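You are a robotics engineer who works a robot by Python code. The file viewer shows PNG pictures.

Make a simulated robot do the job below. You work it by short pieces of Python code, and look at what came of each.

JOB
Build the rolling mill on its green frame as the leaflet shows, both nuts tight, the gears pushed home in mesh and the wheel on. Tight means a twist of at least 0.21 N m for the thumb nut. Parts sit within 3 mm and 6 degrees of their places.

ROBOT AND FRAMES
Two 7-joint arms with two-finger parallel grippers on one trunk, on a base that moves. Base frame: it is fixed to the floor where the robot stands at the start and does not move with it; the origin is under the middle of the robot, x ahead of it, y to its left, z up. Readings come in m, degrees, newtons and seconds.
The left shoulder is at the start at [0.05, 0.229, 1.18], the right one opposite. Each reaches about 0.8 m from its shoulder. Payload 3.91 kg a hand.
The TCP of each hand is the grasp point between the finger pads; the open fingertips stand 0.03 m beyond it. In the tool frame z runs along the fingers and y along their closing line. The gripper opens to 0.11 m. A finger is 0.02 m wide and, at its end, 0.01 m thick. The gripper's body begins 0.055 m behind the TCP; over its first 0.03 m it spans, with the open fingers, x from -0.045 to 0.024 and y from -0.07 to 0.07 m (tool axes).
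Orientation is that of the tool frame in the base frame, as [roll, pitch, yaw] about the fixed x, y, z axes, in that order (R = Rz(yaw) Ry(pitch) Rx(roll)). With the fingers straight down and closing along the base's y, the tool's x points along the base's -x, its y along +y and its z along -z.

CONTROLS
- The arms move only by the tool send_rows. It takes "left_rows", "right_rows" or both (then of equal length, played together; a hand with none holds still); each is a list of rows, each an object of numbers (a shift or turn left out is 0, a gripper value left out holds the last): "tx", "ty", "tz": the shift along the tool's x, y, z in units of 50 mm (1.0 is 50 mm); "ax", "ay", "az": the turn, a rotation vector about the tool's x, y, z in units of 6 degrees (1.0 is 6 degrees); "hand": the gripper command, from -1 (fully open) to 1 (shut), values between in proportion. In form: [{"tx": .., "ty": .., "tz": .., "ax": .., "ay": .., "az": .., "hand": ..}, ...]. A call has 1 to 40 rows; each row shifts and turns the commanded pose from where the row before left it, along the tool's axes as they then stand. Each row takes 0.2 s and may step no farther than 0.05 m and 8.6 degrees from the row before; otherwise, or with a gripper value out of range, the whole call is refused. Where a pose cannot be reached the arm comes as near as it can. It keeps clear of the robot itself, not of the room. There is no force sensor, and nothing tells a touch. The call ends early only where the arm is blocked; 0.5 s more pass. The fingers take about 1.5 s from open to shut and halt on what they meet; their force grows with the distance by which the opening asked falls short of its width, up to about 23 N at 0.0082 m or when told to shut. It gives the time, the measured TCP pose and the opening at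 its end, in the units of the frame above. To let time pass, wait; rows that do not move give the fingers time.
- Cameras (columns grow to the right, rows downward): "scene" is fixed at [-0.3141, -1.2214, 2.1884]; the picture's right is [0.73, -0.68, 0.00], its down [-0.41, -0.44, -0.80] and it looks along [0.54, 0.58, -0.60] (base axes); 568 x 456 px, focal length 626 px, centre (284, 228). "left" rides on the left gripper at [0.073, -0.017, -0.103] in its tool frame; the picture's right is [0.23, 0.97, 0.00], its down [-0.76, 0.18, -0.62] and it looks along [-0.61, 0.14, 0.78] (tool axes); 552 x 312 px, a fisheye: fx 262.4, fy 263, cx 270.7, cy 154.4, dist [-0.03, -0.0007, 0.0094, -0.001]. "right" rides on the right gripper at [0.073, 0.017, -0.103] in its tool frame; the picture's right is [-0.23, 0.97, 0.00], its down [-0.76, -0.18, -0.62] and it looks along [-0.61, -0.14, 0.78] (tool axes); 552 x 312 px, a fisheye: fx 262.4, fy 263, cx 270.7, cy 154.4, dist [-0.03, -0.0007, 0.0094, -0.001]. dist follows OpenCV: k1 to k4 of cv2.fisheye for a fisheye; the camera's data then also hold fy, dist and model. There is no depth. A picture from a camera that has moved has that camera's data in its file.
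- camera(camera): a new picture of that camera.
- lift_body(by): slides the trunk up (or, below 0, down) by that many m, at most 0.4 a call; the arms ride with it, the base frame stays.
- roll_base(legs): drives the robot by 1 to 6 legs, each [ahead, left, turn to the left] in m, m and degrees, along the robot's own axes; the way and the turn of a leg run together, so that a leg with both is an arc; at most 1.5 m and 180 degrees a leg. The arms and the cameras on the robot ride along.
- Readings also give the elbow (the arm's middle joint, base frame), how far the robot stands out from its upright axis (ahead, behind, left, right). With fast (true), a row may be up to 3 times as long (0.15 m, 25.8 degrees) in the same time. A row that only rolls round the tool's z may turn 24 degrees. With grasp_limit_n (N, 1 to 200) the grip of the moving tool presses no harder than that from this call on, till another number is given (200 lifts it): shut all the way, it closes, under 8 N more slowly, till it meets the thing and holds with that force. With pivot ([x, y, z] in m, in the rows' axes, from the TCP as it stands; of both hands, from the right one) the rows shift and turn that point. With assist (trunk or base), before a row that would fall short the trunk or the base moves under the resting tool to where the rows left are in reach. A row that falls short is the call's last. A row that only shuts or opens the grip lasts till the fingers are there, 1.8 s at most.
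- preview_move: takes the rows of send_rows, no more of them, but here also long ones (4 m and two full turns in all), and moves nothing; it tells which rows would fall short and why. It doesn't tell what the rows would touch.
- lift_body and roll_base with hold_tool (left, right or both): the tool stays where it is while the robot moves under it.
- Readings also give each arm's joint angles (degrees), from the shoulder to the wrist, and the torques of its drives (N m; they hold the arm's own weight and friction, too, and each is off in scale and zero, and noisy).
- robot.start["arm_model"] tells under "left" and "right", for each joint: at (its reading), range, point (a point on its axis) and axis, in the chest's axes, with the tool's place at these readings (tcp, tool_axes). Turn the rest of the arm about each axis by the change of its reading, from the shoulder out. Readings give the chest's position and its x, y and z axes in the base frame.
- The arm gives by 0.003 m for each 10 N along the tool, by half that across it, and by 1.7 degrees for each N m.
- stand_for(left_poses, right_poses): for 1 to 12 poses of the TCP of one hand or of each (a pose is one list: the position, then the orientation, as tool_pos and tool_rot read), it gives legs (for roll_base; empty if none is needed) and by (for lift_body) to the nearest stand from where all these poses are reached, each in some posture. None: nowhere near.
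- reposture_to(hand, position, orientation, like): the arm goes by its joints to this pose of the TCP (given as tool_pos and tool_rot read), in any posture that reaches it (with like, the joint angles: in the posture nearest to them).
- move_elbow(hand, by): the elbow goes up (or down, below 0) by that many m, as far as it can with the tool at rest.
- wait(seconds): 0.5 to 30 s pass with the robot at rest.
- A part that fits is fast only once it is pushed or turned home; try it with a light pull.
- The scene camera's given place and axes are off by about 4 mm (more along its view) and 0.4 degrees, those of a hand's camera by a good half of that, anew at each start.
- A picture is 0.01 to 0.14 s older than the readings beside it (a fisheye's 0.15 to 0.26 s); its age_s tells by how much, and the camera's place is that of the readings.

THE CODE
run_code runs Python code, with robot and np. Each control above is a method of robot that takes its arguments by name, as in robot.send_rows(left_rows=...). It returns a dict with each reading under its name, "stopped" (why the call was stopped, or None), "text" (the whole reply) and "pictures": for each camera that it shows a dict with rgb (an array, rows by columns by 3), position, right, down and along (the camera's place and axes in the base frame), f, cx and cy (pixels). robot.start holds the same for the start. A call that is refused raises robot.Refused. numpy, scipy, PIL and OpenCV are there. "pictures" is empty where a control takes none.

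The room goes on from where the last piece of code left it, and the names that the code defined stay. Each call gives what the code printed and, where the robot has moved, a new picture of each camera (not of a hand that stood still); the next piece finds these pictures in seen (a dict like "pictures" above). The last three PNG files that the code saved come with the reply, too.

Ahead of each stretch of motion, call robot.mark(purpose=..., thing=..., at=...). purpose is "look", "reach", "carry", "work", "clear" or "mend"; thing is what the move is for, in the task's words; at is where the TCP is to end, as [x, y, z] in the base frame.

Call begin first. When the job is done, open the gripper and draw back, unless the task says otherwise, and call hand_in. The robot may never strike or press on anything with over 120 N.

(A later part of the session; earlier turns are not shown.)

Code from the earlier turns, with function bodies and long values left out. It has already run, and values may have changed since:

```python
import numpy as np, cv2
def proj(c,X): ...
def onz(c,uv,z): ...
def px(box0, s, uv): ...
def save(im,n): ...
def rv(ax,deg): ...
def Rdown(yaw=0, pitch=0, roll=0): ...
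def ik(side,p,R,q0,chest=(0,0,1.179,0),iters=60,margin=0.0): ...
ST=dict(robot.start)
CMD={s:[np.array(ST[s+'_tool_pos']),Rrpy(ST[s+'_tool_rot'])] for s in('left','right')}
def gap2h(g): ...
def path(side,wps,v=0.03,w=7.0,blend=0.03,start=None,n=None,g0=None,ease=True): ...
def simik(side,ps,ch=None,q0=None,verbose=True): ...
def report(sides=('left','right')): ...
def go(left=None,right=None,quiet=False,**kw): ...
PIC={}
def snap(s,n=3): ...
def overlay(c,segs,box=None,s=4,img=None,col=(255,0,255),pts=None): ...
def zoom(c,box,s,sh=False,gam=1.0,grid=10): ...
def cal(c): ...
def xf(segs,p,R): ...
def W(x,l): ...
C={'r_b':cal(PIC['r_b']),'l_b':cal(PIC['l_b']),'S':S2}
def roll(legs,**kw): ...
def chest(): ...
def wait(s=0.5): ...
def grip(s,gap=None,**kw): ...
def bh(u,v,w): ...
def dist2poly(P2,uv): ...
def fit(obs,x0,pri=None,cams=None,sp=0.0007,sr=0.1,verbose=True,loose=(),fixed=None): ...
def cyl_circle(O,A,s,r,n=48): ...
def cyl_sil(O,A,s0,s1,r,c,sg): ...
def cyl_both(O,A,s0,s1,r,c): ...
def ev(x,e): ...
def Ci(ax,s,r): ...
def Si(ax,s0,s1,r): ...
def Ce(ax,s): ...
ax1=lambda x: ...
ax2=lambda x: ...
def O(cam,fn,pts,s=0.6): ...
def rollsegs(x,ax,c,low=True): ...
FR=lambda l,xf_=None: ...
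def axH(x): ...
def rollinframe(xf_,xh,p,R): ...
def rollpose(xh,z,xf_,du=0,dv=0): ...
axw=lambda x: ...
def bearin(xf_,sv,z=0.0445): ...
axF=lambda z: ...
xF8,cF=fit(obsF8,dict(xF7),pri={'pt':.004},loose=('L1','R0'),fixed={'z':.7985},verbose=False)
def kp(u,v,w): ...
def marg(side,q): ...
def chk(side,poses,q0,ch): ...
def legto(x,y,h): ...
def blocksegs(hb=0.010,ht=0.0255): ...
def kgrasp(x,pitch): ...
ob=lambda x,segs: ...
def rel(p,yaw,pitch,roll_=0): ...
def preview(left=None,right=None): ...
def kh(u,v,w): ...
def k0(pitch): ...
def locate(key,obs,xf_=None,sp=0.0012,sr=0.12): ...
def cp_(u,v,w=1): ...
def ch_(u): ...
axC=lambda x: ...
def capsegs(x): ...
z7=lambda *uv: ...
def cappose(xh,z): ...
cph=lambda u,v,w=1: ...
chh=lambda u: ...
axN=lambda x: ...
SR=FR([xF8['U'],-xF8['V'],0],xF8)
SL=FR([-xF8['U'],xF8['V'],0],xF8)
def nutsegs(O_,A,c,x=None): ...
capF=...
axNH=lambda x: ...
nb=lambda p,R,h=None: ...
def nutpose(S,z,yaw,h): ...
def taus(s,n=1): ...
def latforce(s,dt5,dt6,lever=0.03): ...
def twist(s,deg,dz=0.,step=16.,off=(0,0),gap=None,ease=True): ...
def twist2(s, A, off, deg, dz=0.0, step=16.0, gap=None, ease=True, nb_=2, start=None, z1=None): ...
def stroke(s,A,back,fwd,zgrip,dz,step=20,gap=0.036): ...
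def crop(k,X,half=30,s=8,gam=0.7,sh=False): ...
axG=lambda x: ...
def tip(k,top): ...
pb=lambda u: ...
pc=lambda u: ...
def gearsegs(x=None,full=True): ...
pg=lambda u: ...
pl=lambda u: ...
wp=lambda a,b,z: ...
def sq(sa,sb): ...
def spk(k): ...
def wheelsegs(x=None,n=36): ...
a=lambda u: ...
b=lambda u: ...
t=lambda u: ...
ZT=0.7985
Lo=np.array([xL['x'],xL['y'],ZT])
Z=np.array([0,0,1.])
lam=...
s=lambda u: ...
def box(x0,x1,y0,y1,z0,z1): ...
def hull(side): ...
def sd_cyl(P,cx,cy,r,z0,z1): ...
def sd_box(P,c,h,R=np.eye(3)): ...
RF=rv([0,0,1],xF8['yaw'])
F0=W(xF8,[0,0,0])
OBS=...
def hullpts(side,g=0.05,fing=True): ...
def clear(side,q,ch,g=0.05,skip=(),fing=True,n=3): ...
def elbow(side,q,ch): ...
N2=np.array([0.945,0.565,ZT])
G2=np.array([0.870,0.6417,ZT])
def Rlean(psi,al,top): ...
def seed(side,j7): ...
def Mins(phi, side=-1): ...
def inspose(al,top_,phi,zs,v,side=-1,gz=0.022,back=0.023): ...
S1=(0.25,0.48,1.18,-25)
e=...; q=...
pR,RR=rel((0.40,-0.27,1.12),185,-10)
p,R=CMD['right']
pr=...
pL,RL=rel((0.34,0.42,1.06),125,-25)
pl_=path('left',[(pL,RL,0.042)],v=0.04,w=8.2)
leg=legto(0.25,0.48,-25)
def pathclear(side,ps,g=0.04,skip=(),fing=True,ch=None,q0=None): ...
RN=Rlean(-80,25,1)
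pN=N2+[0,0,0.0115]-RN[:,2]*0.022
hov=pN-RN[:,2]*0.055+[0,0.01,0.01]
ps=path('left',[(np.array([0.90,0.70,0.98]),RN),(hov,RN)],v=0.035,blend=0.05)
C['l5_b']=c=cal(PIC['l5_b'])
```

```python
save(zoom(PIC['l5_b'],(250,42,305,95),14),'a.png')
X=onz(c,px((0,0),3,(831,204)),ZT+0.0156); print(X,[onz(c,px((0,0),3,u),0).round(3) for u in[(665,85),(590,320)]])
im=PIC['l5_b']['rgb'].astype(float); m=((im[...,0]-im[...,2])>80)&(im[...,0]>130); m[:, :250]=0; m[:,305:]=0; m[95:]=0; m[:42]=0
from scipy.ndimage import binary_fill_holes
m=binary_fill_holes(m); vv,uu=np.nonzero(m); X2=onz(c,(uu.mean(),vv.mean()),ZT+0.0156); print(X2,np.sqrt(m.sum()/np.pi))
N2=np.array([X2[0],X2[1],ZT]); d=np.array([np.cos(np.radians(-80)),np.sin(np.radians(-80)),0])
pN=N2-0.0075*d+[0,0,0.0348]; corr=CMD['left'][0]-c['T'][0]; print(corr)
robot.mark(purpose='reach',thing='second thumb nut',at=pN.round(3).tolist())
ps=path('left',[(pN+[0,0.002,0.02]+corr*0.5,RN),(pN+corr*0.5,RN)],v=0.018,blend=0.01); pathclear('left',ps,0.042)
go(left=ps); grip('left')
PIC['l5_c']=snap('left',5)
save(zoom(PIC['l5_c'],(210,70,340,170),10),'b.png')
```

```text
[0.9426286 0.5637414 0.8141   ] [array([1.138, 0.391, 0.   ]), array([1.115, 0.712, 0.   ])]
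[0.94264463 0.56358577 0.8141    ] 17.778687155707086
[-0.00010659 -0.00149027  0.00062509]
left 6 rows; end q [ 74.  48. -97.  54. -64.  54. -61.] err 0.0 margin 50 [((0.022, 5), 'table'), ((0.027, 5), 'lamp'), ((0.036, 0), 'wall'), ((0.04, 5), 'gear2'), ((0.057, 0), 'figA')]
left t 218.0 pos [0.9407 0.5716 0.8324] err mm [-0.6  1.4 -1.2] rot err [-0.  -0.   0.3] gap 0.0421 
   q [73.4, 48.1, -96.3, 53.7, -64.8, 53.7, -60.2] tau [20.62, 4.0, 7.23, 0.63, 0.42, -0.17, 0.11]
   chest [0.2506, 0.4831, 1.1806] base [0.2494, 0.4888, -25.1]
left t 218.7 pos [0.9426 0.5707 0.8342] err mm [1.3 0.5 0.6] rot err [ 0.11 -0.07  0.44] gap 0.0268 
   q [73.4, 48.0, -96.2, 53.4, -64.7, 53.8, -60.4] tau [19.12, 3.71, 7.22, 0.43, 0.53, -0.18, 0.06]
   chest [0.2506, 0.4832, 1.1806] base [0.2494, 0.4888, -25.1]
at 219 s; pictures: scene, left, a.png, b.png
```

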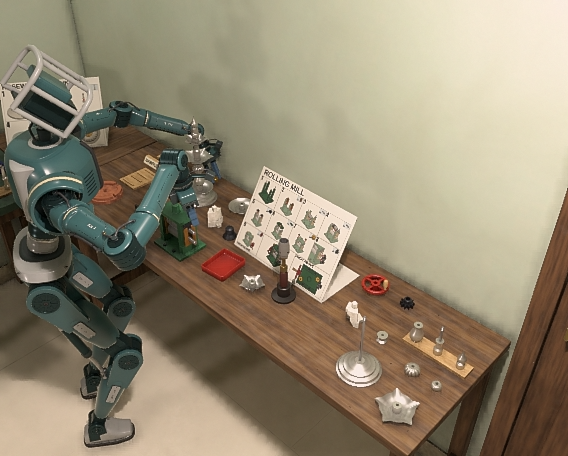

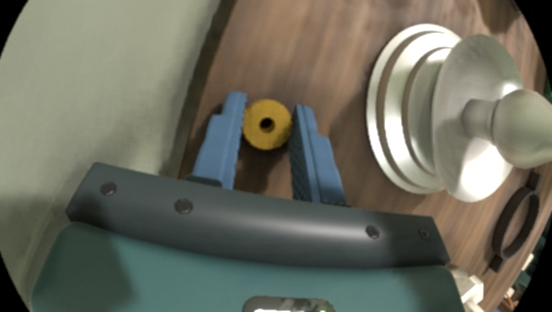

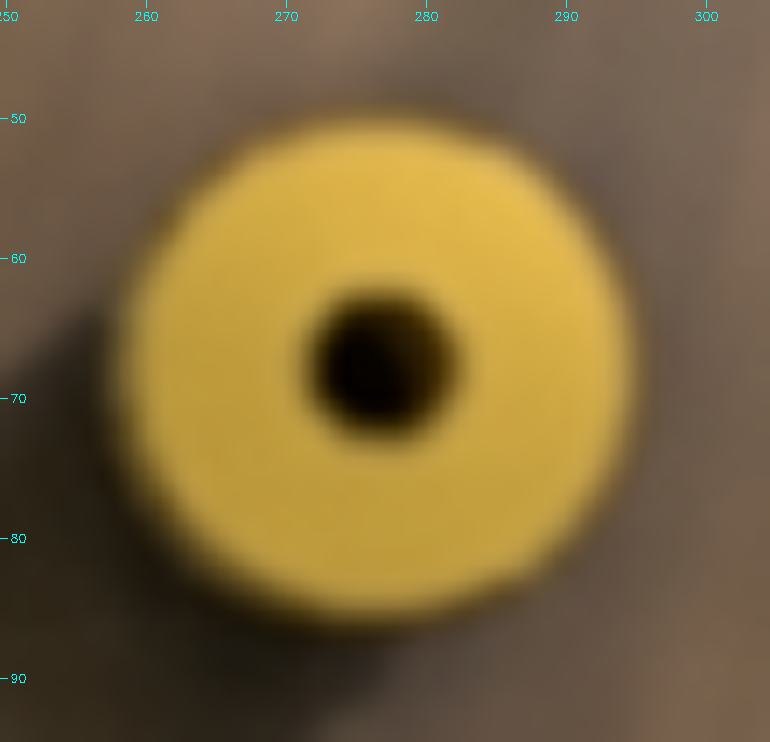

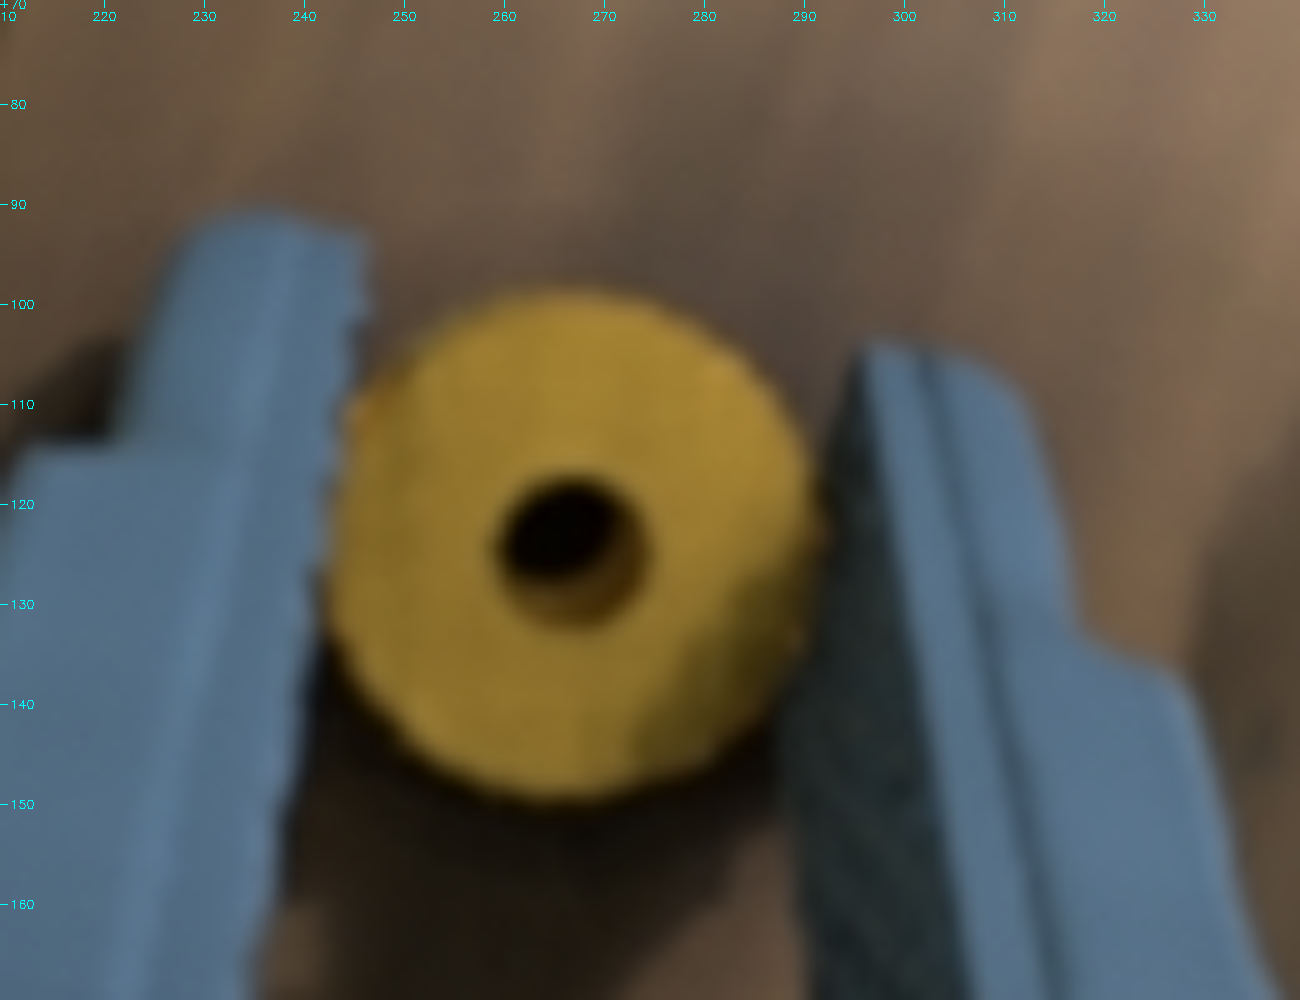

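```python
c=C['l5_c']=cal(PIC['l5_c']); p,R=c['T']
Xt=onz(c,px((210,70),10,(573,553)),ZT+0.0156); Xb=onz(c,px((210,70),10,(557,522)),ZT); print(Xt,Xb)
nb2=R.T@(np.array([Xt[0],Xt[1],ZT])-p); na2=R.T@Z; print('nut bottom in tool',nb2,'axis',na2)
RS=Rlean(40,25,1)
hovS=SL+[0,0,0.165+0.014]-RS@nb2
robot.mark(purpose='carry',thing='second thumb nut',at=(SL+[0,0,0.154]-RS@nb2).round(3).tolist())
ps=path('left',[(pN+[-0.003,0.02,0.05],RN),(np.array([0.88,0.69,0.97]),RN),(np.array([0.70,0.63,1.05]),Rlean(-35,25,1)),(hovS+[0.01,0.04,0.025],Rlean(25,25,1)),(hovS,RS)],v=0.035,w=7.5,blend=0.04)
q=pathclear('left',ps,0.027)
preview(left=ps)
```

```text
[0.94212554 0.56422779 0.8141    ] [0.94176    0.56431892 0.7985    ]
nut bottom in tool [-0.00863398  0.00048249  0.03501787] axis [ 0.42122321 -0.00126587 -0.90695612]
left 24 rows; end q [100.   6. -97. 112. -87. 105. 170.] err 0.0094 margin 0 [((0.031, 23), 'knob'), ((0.033, 0), 'table'), ((0.035, 1), 'lamp'), ((0.036, 0), 'wall'), ((0.05, 0), 'gear2')]
left hand would fall short: row 14, 15, 16, 17, 18, 19, 20, 21, 22, 23, 24 (row 14: joint 4 at its end (1 is at the shoulder); short by 0.004 m and 1.0 degrees; another posture of the arm reaches the last pose; with assist the robot looks for a place from which the rows are in reach)
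at 219 s; pictures: scene
```

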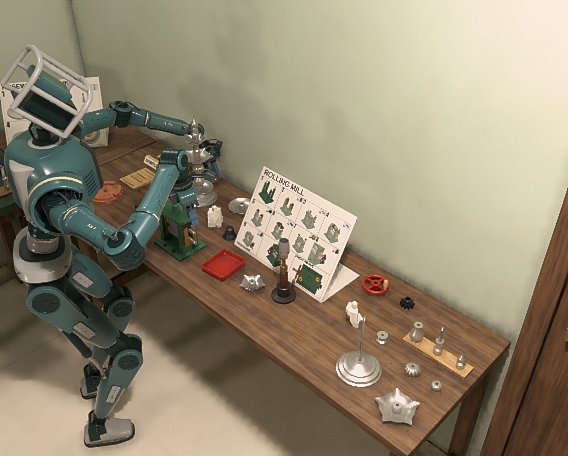

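```python
RS=Rlean(25,25,1)
hovS=SL+[0,0,0.165+0.014]-RS@nb2
ps=path('left',[(pN+[-0.003,0.02,0.05],RN),(np.array([0.88,0.69,0.96]),RN),(np.array([0.73,0.65,1.0]),Rlean(-65,15,1)),(np.array([0.645,0.51,1.03]),Rlean(-20,8,1)),(hovS+[0.01,0.03,0.02],Rlean(15,22,1)),(hovS,RS)],v=0.035,w=7.5,blend=0.04)
q=pathclear('left',ps,0.027)
r=preview(left=ps)
if 'every row' in r['text']:
    go(left=ps); wait(); print(ST['left_elbow'])
    PIC['l5_d']=snap('left',5); C['l5_d']=c=cal(PIC['l5_d'])
    p,R=c['T']
    save(overlay(c,cyl_both(SL,Z,0.147,0.165,0.004,c)+cyl_both(SR,Z,0.147,0.1626,0.0136,c)+xf(box(-0.036,0.036,-0.0655,0.0655,0.1365,0.147),F0,RF)+nutsegs(p+R@nb2,R@na2,c),(120,0,440,230),6),'a.png')
    save(zoom(c,(210,60,340,170),10),'b.png')
```

```text
left 25 rows; end q [100.   7. -97. 117. -92. 104. 158.] err 0.0 margin 9 [((0.033, 0), 'table'), ((0.033, 24), 'knob'), ((0.035, 1), 'lamp'), ((0.036, 0), 'wall'), ((0.05, 0), 'gear2')]
every row is in reach
left t 224.2 pos [0.5609 0.3645 1.012 ] err mm [ 1.   1.2 -0.9] rot err [ 0.   -0.22  0.06] gap 0.0268 
   q [105.0, 6.0, -101.9, 116.9, -90.2, 97.8, 158.8] tau [16.16, 2.15, 8.29, -0.7, -0.13, 0.85, 0.13]
   chest [0.2502, 0.4827, 1.1858] base [0.2494, 0.4888, -25.1]
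[0.6704, 0.5488, 1.2629]
at 225 s; pictures: scene, left, a.png, b.png
```

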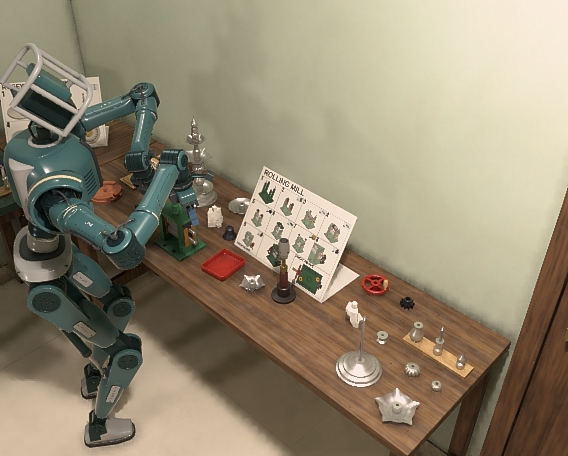

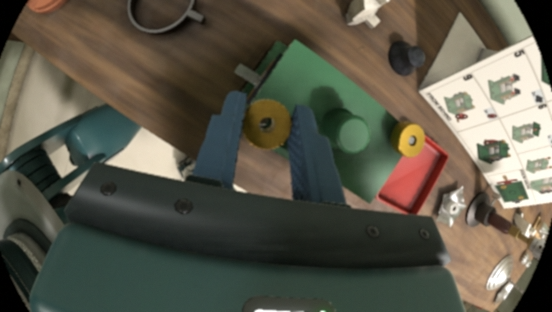

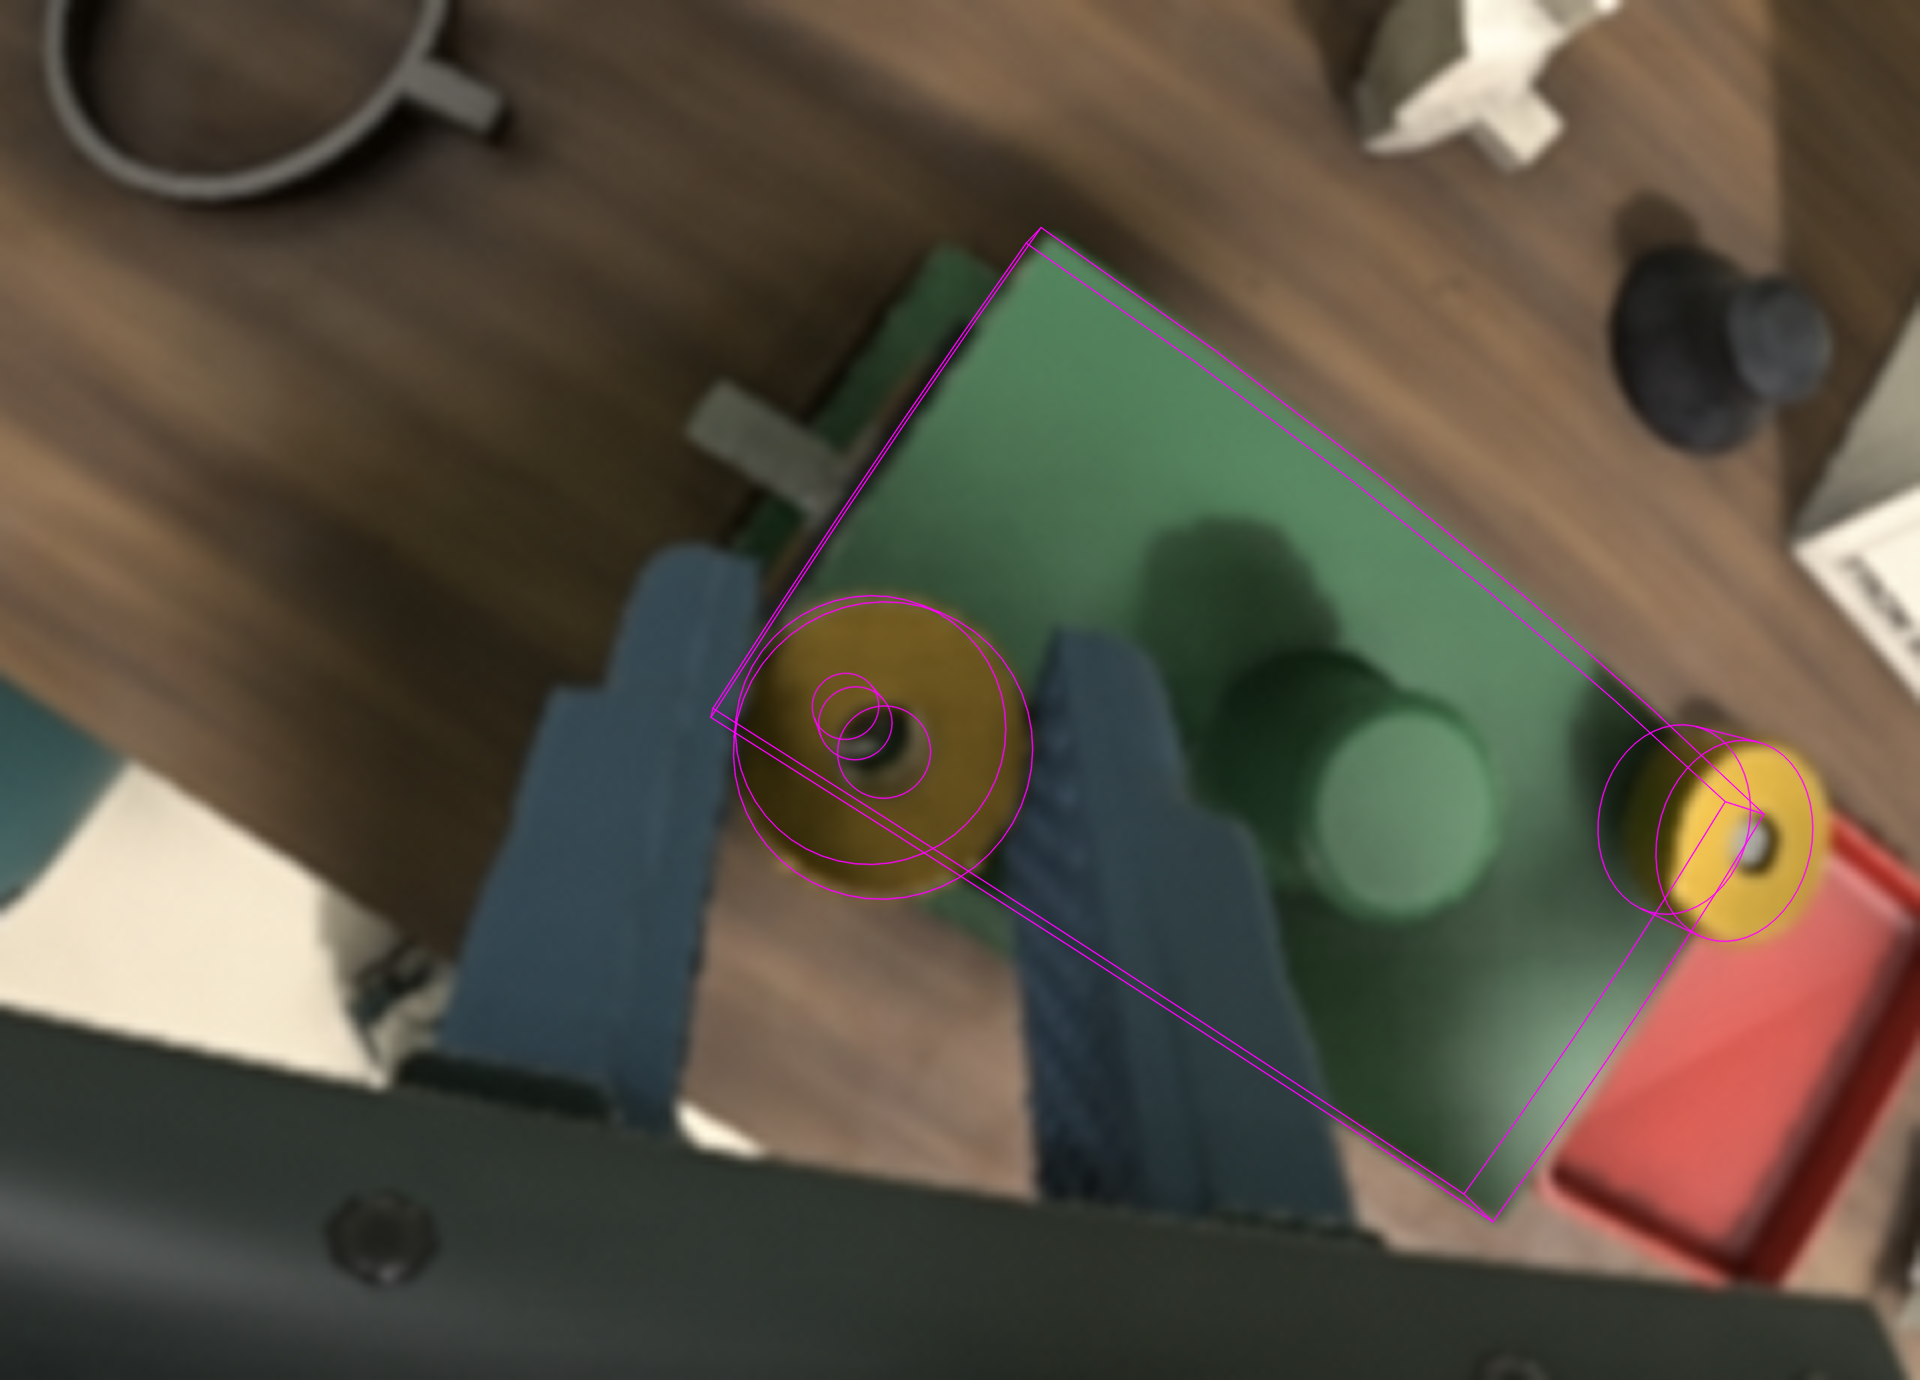

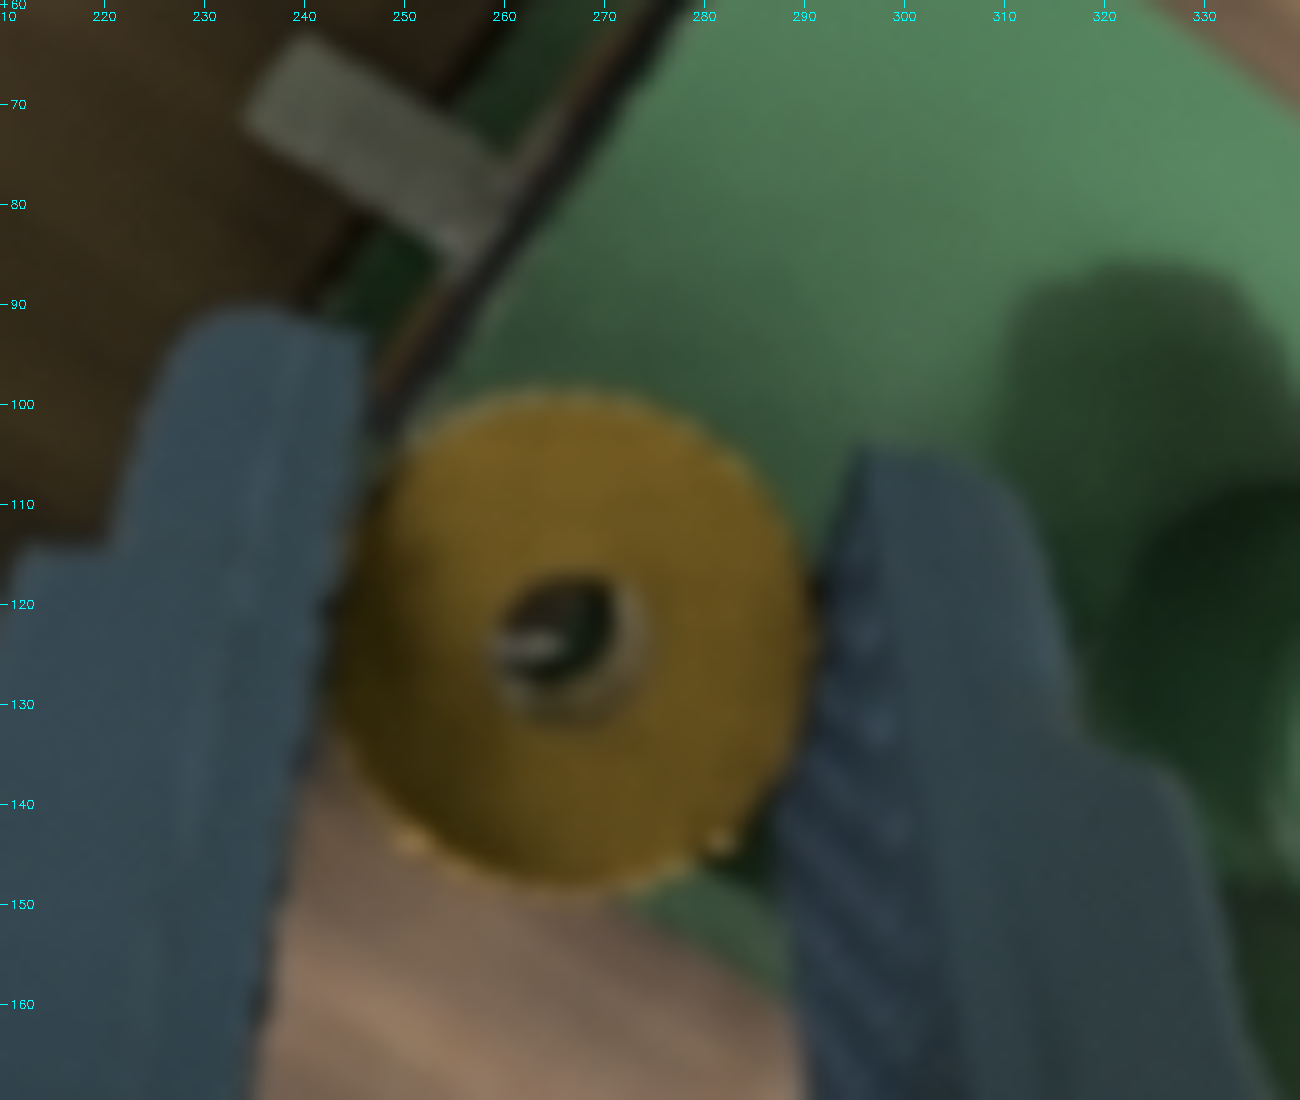

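```python
PIC['r5_d']=snap('right',8); C['r5_d']=c2=cal(PIC['r5_d'])
capb=xf(box(-0.036,0.036,-0.0655,0.0655,0.1365,0.147),F0,RF)
i1=zoom(c2,(65,55,150,140),11,gam=0.8); i2=overlay(c2,cyl_both(SR,Z,0.147,0.1626,0.0136,c2)+capb,(65,55,150,140),11)
save(np.hstack([i1,i2]),'a.png')
save(zoom(C['l5_d'],(320,95,440,215),12,gam=0.7),'b.png')
print(capF, xF8)
```

```text
[array([[0.56380762, 0.24736474, 0.935     ],
       [0.63561293, 0.25169713, 0.935     ],
       [0.62772251, 0.38247334, 0.935     ],
       [0.55591721, 0.37814095, 0.935     ],
       [0.56380762, 0.24736474, 0.935     ]]), array([[0.56380762, 0.24736474, 0.9453048 ],
       [0.63561293, 0.25169713, 0.9453048 ],
       [0.62772251, 0.38247334, 0.9453048 ],
       [0.55591721, 0.37814095, 0.9453048 ],
       [0.56380762, 0.24736474, 0.9453048 ]]), array([[0.56380762, 0.24736474, 0.935     ],
       [0.56380762, 0.24736474, 0.9453048 ]]), array([[0.63561293, 0.25169713, 0.935     ],
       [0.63561293, 0.25169713, 0.9453048 ]]), array([[0.62772251, 0.38247334, 0.935     ],
       [0.62772251, 0.38247334, 0.9453048 ]]), array([[0.55591721, 0.37814095, 0.935     ],
       [0.55591721, 0.37814095, 0.9453048 ]]), array([[0.6296382 , 0.26379484, 0.9453048 ],
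       [0.629415  , 0.26494818, 0.9453048 ],
       [0.6289009 , 0.26600445, 0.9453048 ],
       [0.62813093, 0.26689166, 0.9453048 ],
       [0.62715758, 0.26754937, 0.9453048 ],
       [0.62604716, 0.26793274, 0.9453048 ],
       [0.62487535, 0.26801565, 0.9453048 ],
       [0.62372201, 0.26779246, 0.9453048 ],
       [0.62266574, 0.26727836, 0.9453048 ],
       [0.62177852, 0.26650839, 0.9453048 ],
       [0.62112082, 0.26553503, 0.9453048 ],
       [0.62073745, 0.26442461, 0.9453048 ],
       [0.62065453, 0.26325281, 0.9453048 ],
       [0.62087773, 0.26209947, 0.9453048 ],
       [0.62139183, 0.2610432 , 0.9453048 ],
       [0.6221618 , 0.26015598, 0.9453048 ],
       [0.62313516, 0.25949828, 0.9453048 ],
       [0.62424558, 0.2591149 , 0.9453048 ],
       [0.62541738, 0.25903199, 0.9453048 ],
       [0.62657072, 0.25925519, 0.9453048 ],
       [0.62762699, 0.25976929, 0.9453048 ],
       [0.62851421, 0.26053926, 0.9453048 ],
       [0.62917191, 0.26151261, 0.9453048 ],
       [0.62955529, 0.26262303, 0.9453048 ],
       [0.6296382 , 0.26379484, 0.9453048 ]]), array([[0.5708756 , 0.36658528, 0.9453048 ],
       [0.5706524 , 0.36773861, 0.9453048 ],
       [0.5701383 , 0.36879488, 0.9453048 ],
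       [0.56936834, 0.3696821 , 0.9453048 ],
       [0.56839498, 0.37033981, 0.9453048 ],
       [0.56728456, 0.37072318, 0.9453048 ],
       [0.56611275, 0.37080609, 0.9453048 ],
       [0.56495942, 0.37058289, 0.9453048 ],
       [0.56390315, 0.37006879, 0.9453048 ],
       [0.56301593, 0.36929883, 0.9453048 ],
       [0.56235822, 0.36832547, 0.9453048 ],
       [0.56197485, 0.36721505, 0.9453048 ],
       [0.56189194, 0.36604324, 0.9453048 ],
       [0.56211514, 0.36488991, 0.9453048 ],
       [0.56262924, 0.36383364, 0.9453048 ],
       [0.5633992 , 0.36294642, 0.9453048 ],
       [0.56437256, 0.36228871, 0.9453048 ],
       [0.56548298, 0.36190534, 0.9453048 ],
       [0.56665478, 0.36182243, 0.9453048 ],
       [0.56780812, 0.36204563, 0.9453048 ],
       [0.56886439, 0.36255973, 0.9453048 ],
       [0.56975161, 0.36332969, 0.9453048 ],
       [0.57040932, 0.36430305, 0.9453048 ],
       [0.57079269, 0.36541347, 0.9453048 ],
       [0.5708756 , 0.36658528, 0.9453048 ]]), array([[0.60815069, 0.31566633, 0.97286577],
       [0.60753524, 0.3188465 , 0.97286577],
       [0.60611768, 0.32175902, 0.97286577],
       [0.60399461, 0.32420541, 0.97286577],
       [0.6013107 , 0.32601895, 0.97286577],
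       [0.59824887, 0.32707604, 0.97286577],
       [0.59501778, 0.32730466, 0.97286577],
       [0.59183761, 0.32668922, 0.97286577],
       [0.58892509, 0.32527166, 0.97286577],
       [0.5864787 , 0.32314858, 0.97286577],
       [0.58466516, 0.32046468, 0.97286577],
       [0.58360806, 0.31740285, 0.97286577],
       [0.58337945, 0.31417175, 0.97286577],
       [0.58399489, 0.31099158, 0.97286577],
       [0.58541245, 0.30807906, 0.97286577],
       [0.58753552, 0.30563267, 0.97286577],
       [0.59021943, 0.30381914, 0.97286577],
       [0.59328126, 0.30276204, 0.97286577],
       [0.59651236, 0.30253342, 0.97286577],
       [0.59969253, 0.30314886, 0.97286577],
       [0.60260505, 0.30456643, 0.97286577],
       [0.60505144, 0.3066895 , 0.97286577],
       [0.60686497, 0.3093734 , 0.97286577],
       [0.60792207, 0.31243523, 0.97286577],
       [0.60815069, 0.31566633, 0.97286577]]), array([[0.61072664, 0.31582175, 0.9453048 ],
       [0.6099832 , 0.31966333, 0.9453048 ],
       [0.60827082, 0.3231816 , 0.9453048 ],
       [0.60570619, 0.32613679, 0.9453048 ],
       [0.60246409, 0.3283275 , 0.9453048 ],
       [0.59876546, 0.32960445, 0.9453048 ],
       [0.59486236, 0.32988062, 0.9453048 ],
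       [0.59102077, 0.32913718, 0.9453048 ],
       [0.58750251, 0.32742479, 0.9453048 ],
       [0.58454732, 0.32486016, 0.9453048 ],
       [0.58235661, 0.32161806, 0.9453048 ],
       [0.58107965, 0.31791943, 0.9453048 ],
       [0.58080349, 0.31401633, 0.9453048 ],
       [0.58154693, 0.31017475, 0.9453048 ],
       [0.58325932, 0.30665648, 0.9453048 ],
       [0.58582395, 0.3037013 , 0.9453048 ],
       [0.58906605, 0.30151058, 0.9453048 ],
       [0.59276468, 0.30023363, 0.9453048 ],
       [0.59666778, 0.29995746, 0.9453048 ],
       [0.60050936, 0.30070091, 0.9453048 ],
       [0.60402763, 0.30241329, 0.9453048 ],
       [0.60698281, 0.30497792, 0.9453048 ],
       [0.60917353, 0.30822002, 0.9453048 ],
       [0.61045048, 0.31191865, 0.9453048 ],
       [0.61072664, 0.31582175, 0.9453048 ]])] {'x': np.float64(0.5957650668371964), 'y': np.float64(0.3149190415122314), 'z': 0.7985, 'yaw': np.float64(3.452768572304776), 'pa': np.float64(0.058622681202729315), 'pb': np.float64(0.0728148805135372), 'pt': np.float64(0.01407250262594395), 'U': np.float64(0.02619233571690441), 'V': np.float64(0.052594053293484634), 'pu': np.float64(0.007548231609243129), 'pv': np.float64(0.00947621922565788), 'H': np.float64(0.13698433238819985), 'Hs': np.float64(0.1651433255738306), 'hs': np.float64(0.04599465989896817)}
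at 225 s; pictures: a.png, b.png
```

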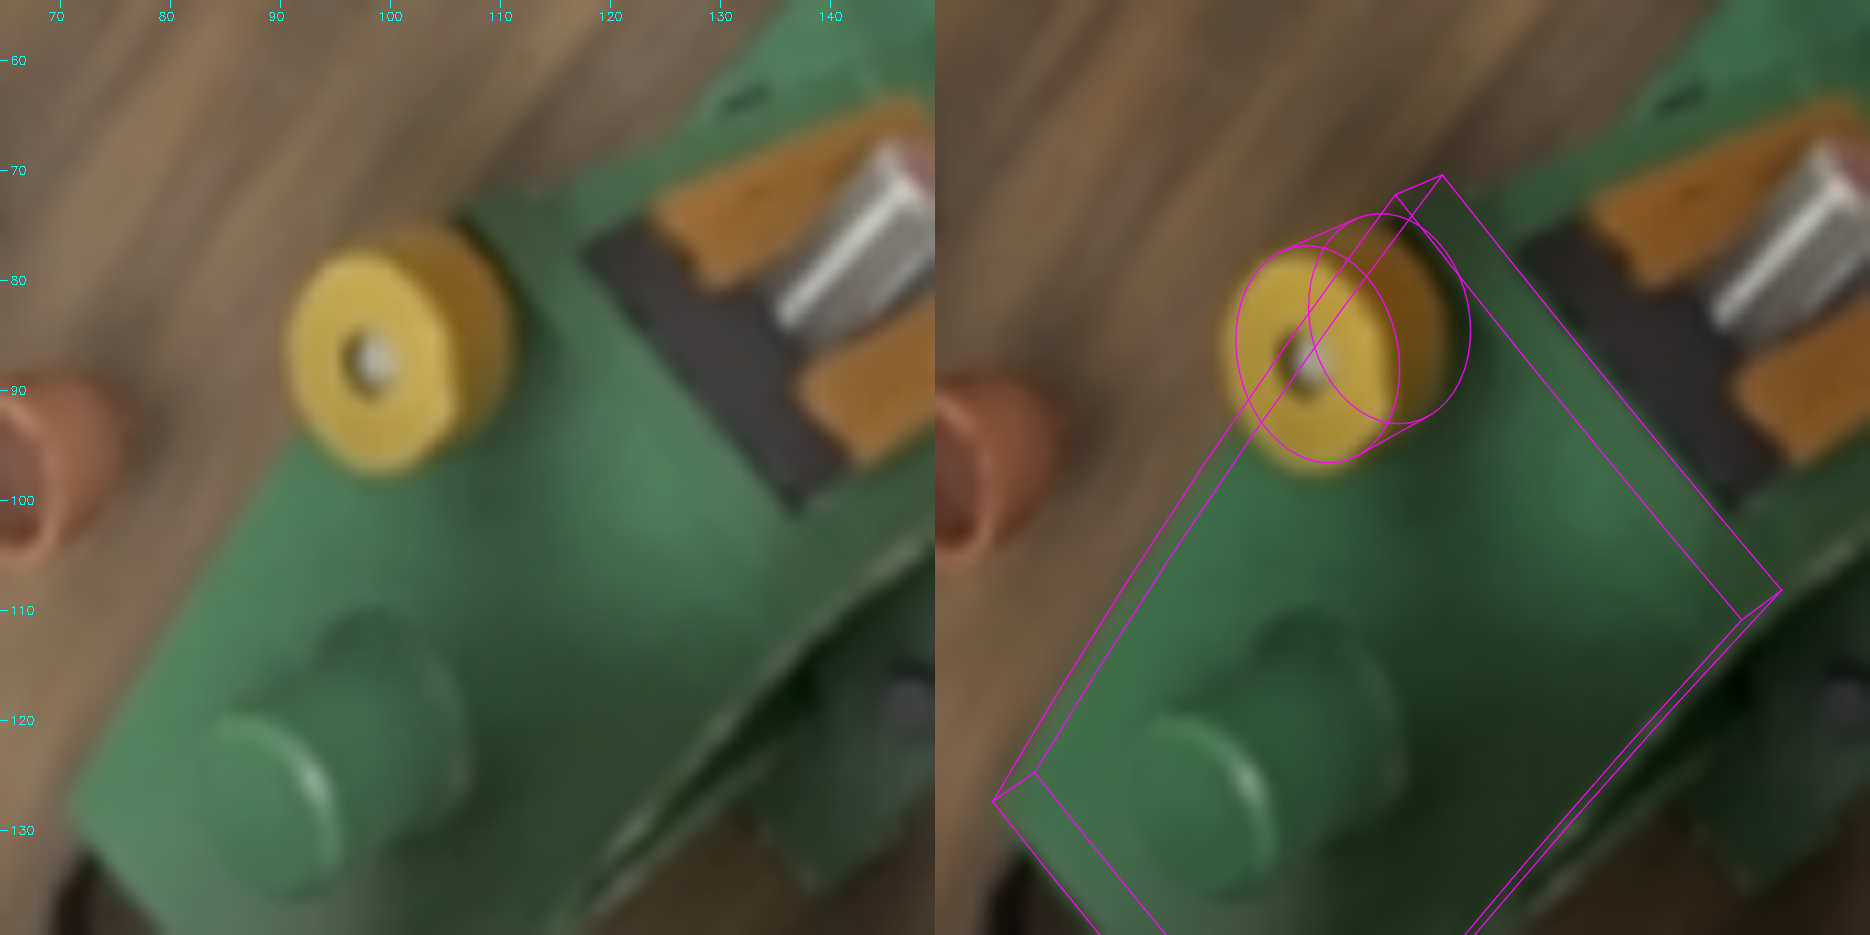

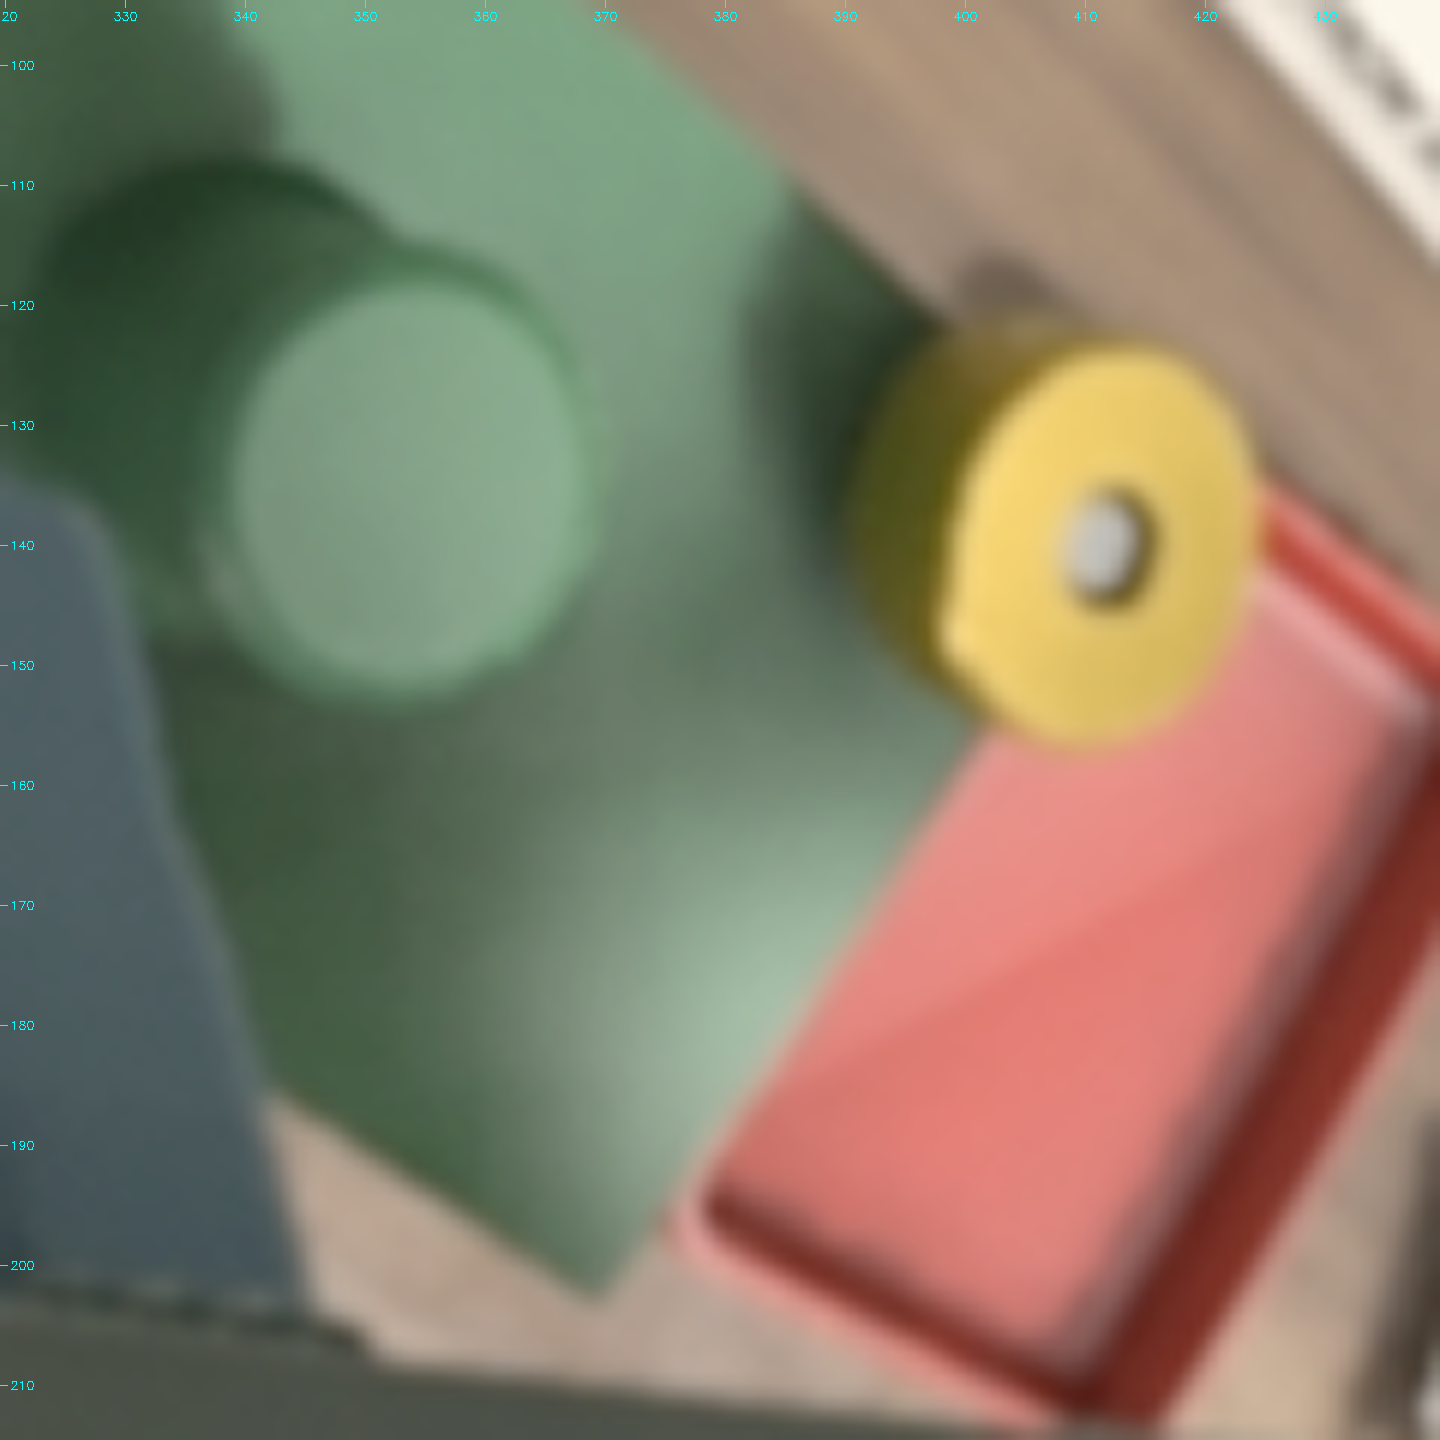

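```python
a=lambda u:px((320,95),12,u); b=lambda u:px((65,55),11,u); a6=lambda u:px((120,0),6,u); a10=lambda u:px((210,60),10,u)
L=lambda p0,p1:(lambda x:np.linspace(W(x,p0(x)),W(x,p1(x)),12))
cn=lambda su,sv,z='ct':(lambda x:[su*x['cu'],sv*x['cv'],ev(x,z)])
axS=lambda x:(W(x,[x['U'],-x['V'],0]),Z)
obs=[('l5_d',Ce(axS,'nt'),a((1112,548)),0.4),('r5_d',Ce(axS,'nt'),b((372,362)),0.4),('l5_d',Ce(axS,'st'),a((1100,548)),0.4),('r5_d',Ce(axS,'st'),b((378,358)),0.4)]
obs+=O('l5_d',Ci(axS,'nb','nr'),[a(u) for u in[(845,520),(870,415),(945,335),(875,640)]])+O('r5_d',Ci(axS,'nb','nr'),[b(u) for u in[(515,320),(480,240),(495,400)]])
obs+=O('l5_d',Ci(axS,'nt','nr'),[a(u) for u in[(1130,340),(1262,520),(1090,755)]])+O('r5_d',Ci(axS,'nt','nr'),[b(u) for u in[(287,350),(380,476),(360,250)]])
obs+=[('l5_d',lambda x:W(x,cn(-1,-1)(x)),a((598,1305))),('l5_d',lambda x:W(x,cn(1,1)(x)),a6((1048,237))),('r5_d',lambda x:W(x,cn(1,1)(x)),b((65,808)))]
obs+=O('l5_d',L(cn(1,1),cn(1,-1)),[a(u) for u in[(600,20),(790,175),(935,310)]])+O('l5_d',L(cn(-1,-1),cn(1,-1)),[a(u) for u in[(985,735),(800,1005)]])+O('l5_d',L(cn(-1,1),cn(-1,-1)),[a(u) for u in[(275,1095),(440,1200)]])+O('l5_d',L(cn(-1,1),cn(1,1)),[a10(u) for u in[(690,15),(560,215),(440,390)]])
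obs+=O('r5_d',L(cn(1,1),cn(1,-1)),[b(u) for u in[(290,450),(180,625)]])+O('r5_d',L(cn(-1,1),cn(-1,-1)),[b(u) for u in[(620,835),(740,690)]])+O('r5_d',L(cn(-1,-1,'H'),cn(1,-1,'H')),[b(u) for u in[(580,255),(795,510)]])
obs+=[('l5_d',lambda x:W(x,[x['du'],x['dv'],x['kt']]),a((410,482))),('r5_d',lambda x:W(x,[x['du'],x['dv'],x['kt']]),b((268,805)),0.8)]
x,cs=fit(obs,dict(xF8,cu=0.036,cv=0.0655,ct=0.147,nt=0.165,nb=0.149,st=0.163,nr=0.0136,kt=0.175,du=0,dv=0),fixed={k:v for k,v in xF8.items() if k not in('U','V')},pri=dict(U=0.001,V=0.001,du=0.0005,dv=0.0005),sp=0.001,sr=0.12)
k=[k for k in PIC if k.startswith('r3_')]; print(k)
ims=[]
for k in ['r3_e','r3_h','r3_i','l_t','lf2']:
    if k in PIC:
        cc=cal(PIC[k]); X=[0.5297,0.1238,0.806] if k.startswith('r3') else [0.943,0.564,0.806]; print(k,proj(cc,np.array([X])),cc['position'])
        ims.append(crop(k,X,20,9,0.8))
save(np.hstack(ims),'a.png')
```

```text
U 0.0267±0.0003, V 0.0521±0.0004, cu 0.0354±0.0004, cv 0.0648±0.0007, ct 0.1484±0.0019, nt 0.1667±0.0011, nb 0.1535±0.0013, st 0.1653±0.0012, nr 0.0138±0.0003, kt 0.1779±0.0016, du -0.0001±0.0003, dv -0.0003±0.0004
res rms 0.43 big []
   [('l5_d', [0.0, 0.6, 0.2], [0.01, -0.0, -0.02]), ('r5_d', [0.5, 0.9, 0.7], [0.09, -0.04, -0.05])]
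['r3_a', 'r3_b', 'r3_c', 'r3_d', 'r3_e', 'r3_f', 'r3_g', 'r3_h', 'r3_i', 'r3_j', 'r3_k', 'r3_l']
r3_e [[270.54807155 -16.4084309 ]] [0.44271621 0.12156867 1.15186388]
r3_h [[586.33741598 -55.37772846]] [ 0.51267411 -0.27449136  1.00379396]
r3_i [[626.89732788 -48.55448826]] [ 0.5184247  -0.27383921  0.95207606]
l_t [[ 56.66937321 143.07698601]] [0.62088058 0.2415049  1.11067908]
lf2 [[486.47321824  58.65322443]] [ 0.59020668 -0.00993364  1.06902357]
at 225 s; pictures: a.png
```

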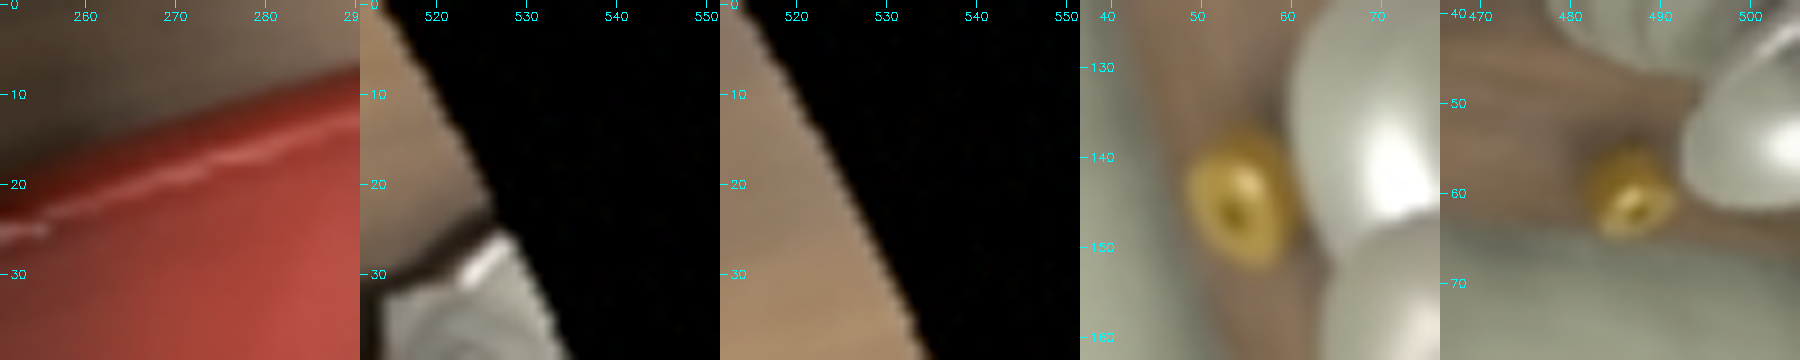

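```python
ims=[]
for k in['l5_c','l5_d']:
    c=C[k]; p,R=c['T']; top_=p+R@(nb2+na2*0.0156); A=R@na2
    im=zoom(c,(254,112,280,138),36,gam=0.55,grid=0)
    o=overlay(c,[cyl_circle(top_,A,0,0.00435)]+[cyl_circle(top_,A,-h,0.00435) for h in(0.0156,0.019)],(254,112,280,138),36,img=(255*(c['rgb']/255.)**0.55).astype(np.uint8))
    ims.append(o)
save(np.hstack(ims),'a.png')
# radial profile along the parallax direction
from scipy.ndimage import map_coordinates
c=C['l5_c']; p,R=c['T']; top_=p+R@(nb2+na2*0.0156); A=R@na2
u0=proj(c,top_[None])[0]; u1=proj(c,(top_-A*0.0156)[None])[0]; d=(u0-u1)/np.linalg.norm(u0-u1); print(u0,u1,np.linalg.norm(u0-u1))
s_=np.arange(-11,11.1,0.5); g=c['rgb'][...,0].astype(float)
print(np.c_[s_,map_coordinates(g,[u0[1]+s_*d[1],u0[0]+s_*d[0]],order=3)].round(0).T)
for h in(0,0.0156,0.018,0.02):
    uv=proj(c,cyl_circle(top_,A,-h,0.00435)); print(h,((uv-u0)@d).min().round(2),((uv-u0)@d).max().round(2))
print([k for k in PIC if 'lf' in k or 'leaf' in k])
```

```text
[266.85 124.85] [264.74805072 121.38917646] 4.049134516721055
[[-11. -10. -10. -10.  -9.  -8.  -8.  -8.  -7.  -6.  -6.  -6.  -5.  -4.
   -4.  -4.  -3.  -2.  -2.  -2.  -1.  -0.   0.   0.   1.   2.   2.   2.
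    3.   4.   4.   4.   5.   6.   6.   6.   7.   8.   8.   8.   9.  10.
   10.  10.  11.]
 [153. 153. 151. 146. 136. 121. 101.  79.  57.  37.  20.  10.   6.   5.
    5.   5.   5.   5.   5.   5.   5.   5.   6.   9.  14.  22.  33.  44.
   53.  60.  64.  65.  65.  65.  67.  72.  82.  95. 110. 121. 129. 134.
  136. 136. 135.]]
0 -7.91 7.84
0.0156 -11.2 3.05
0.018 -11.65 2.39
0.02 -12.01 1.86
['lf1', 'lf2']
at 225 s; pictures: a.png
```

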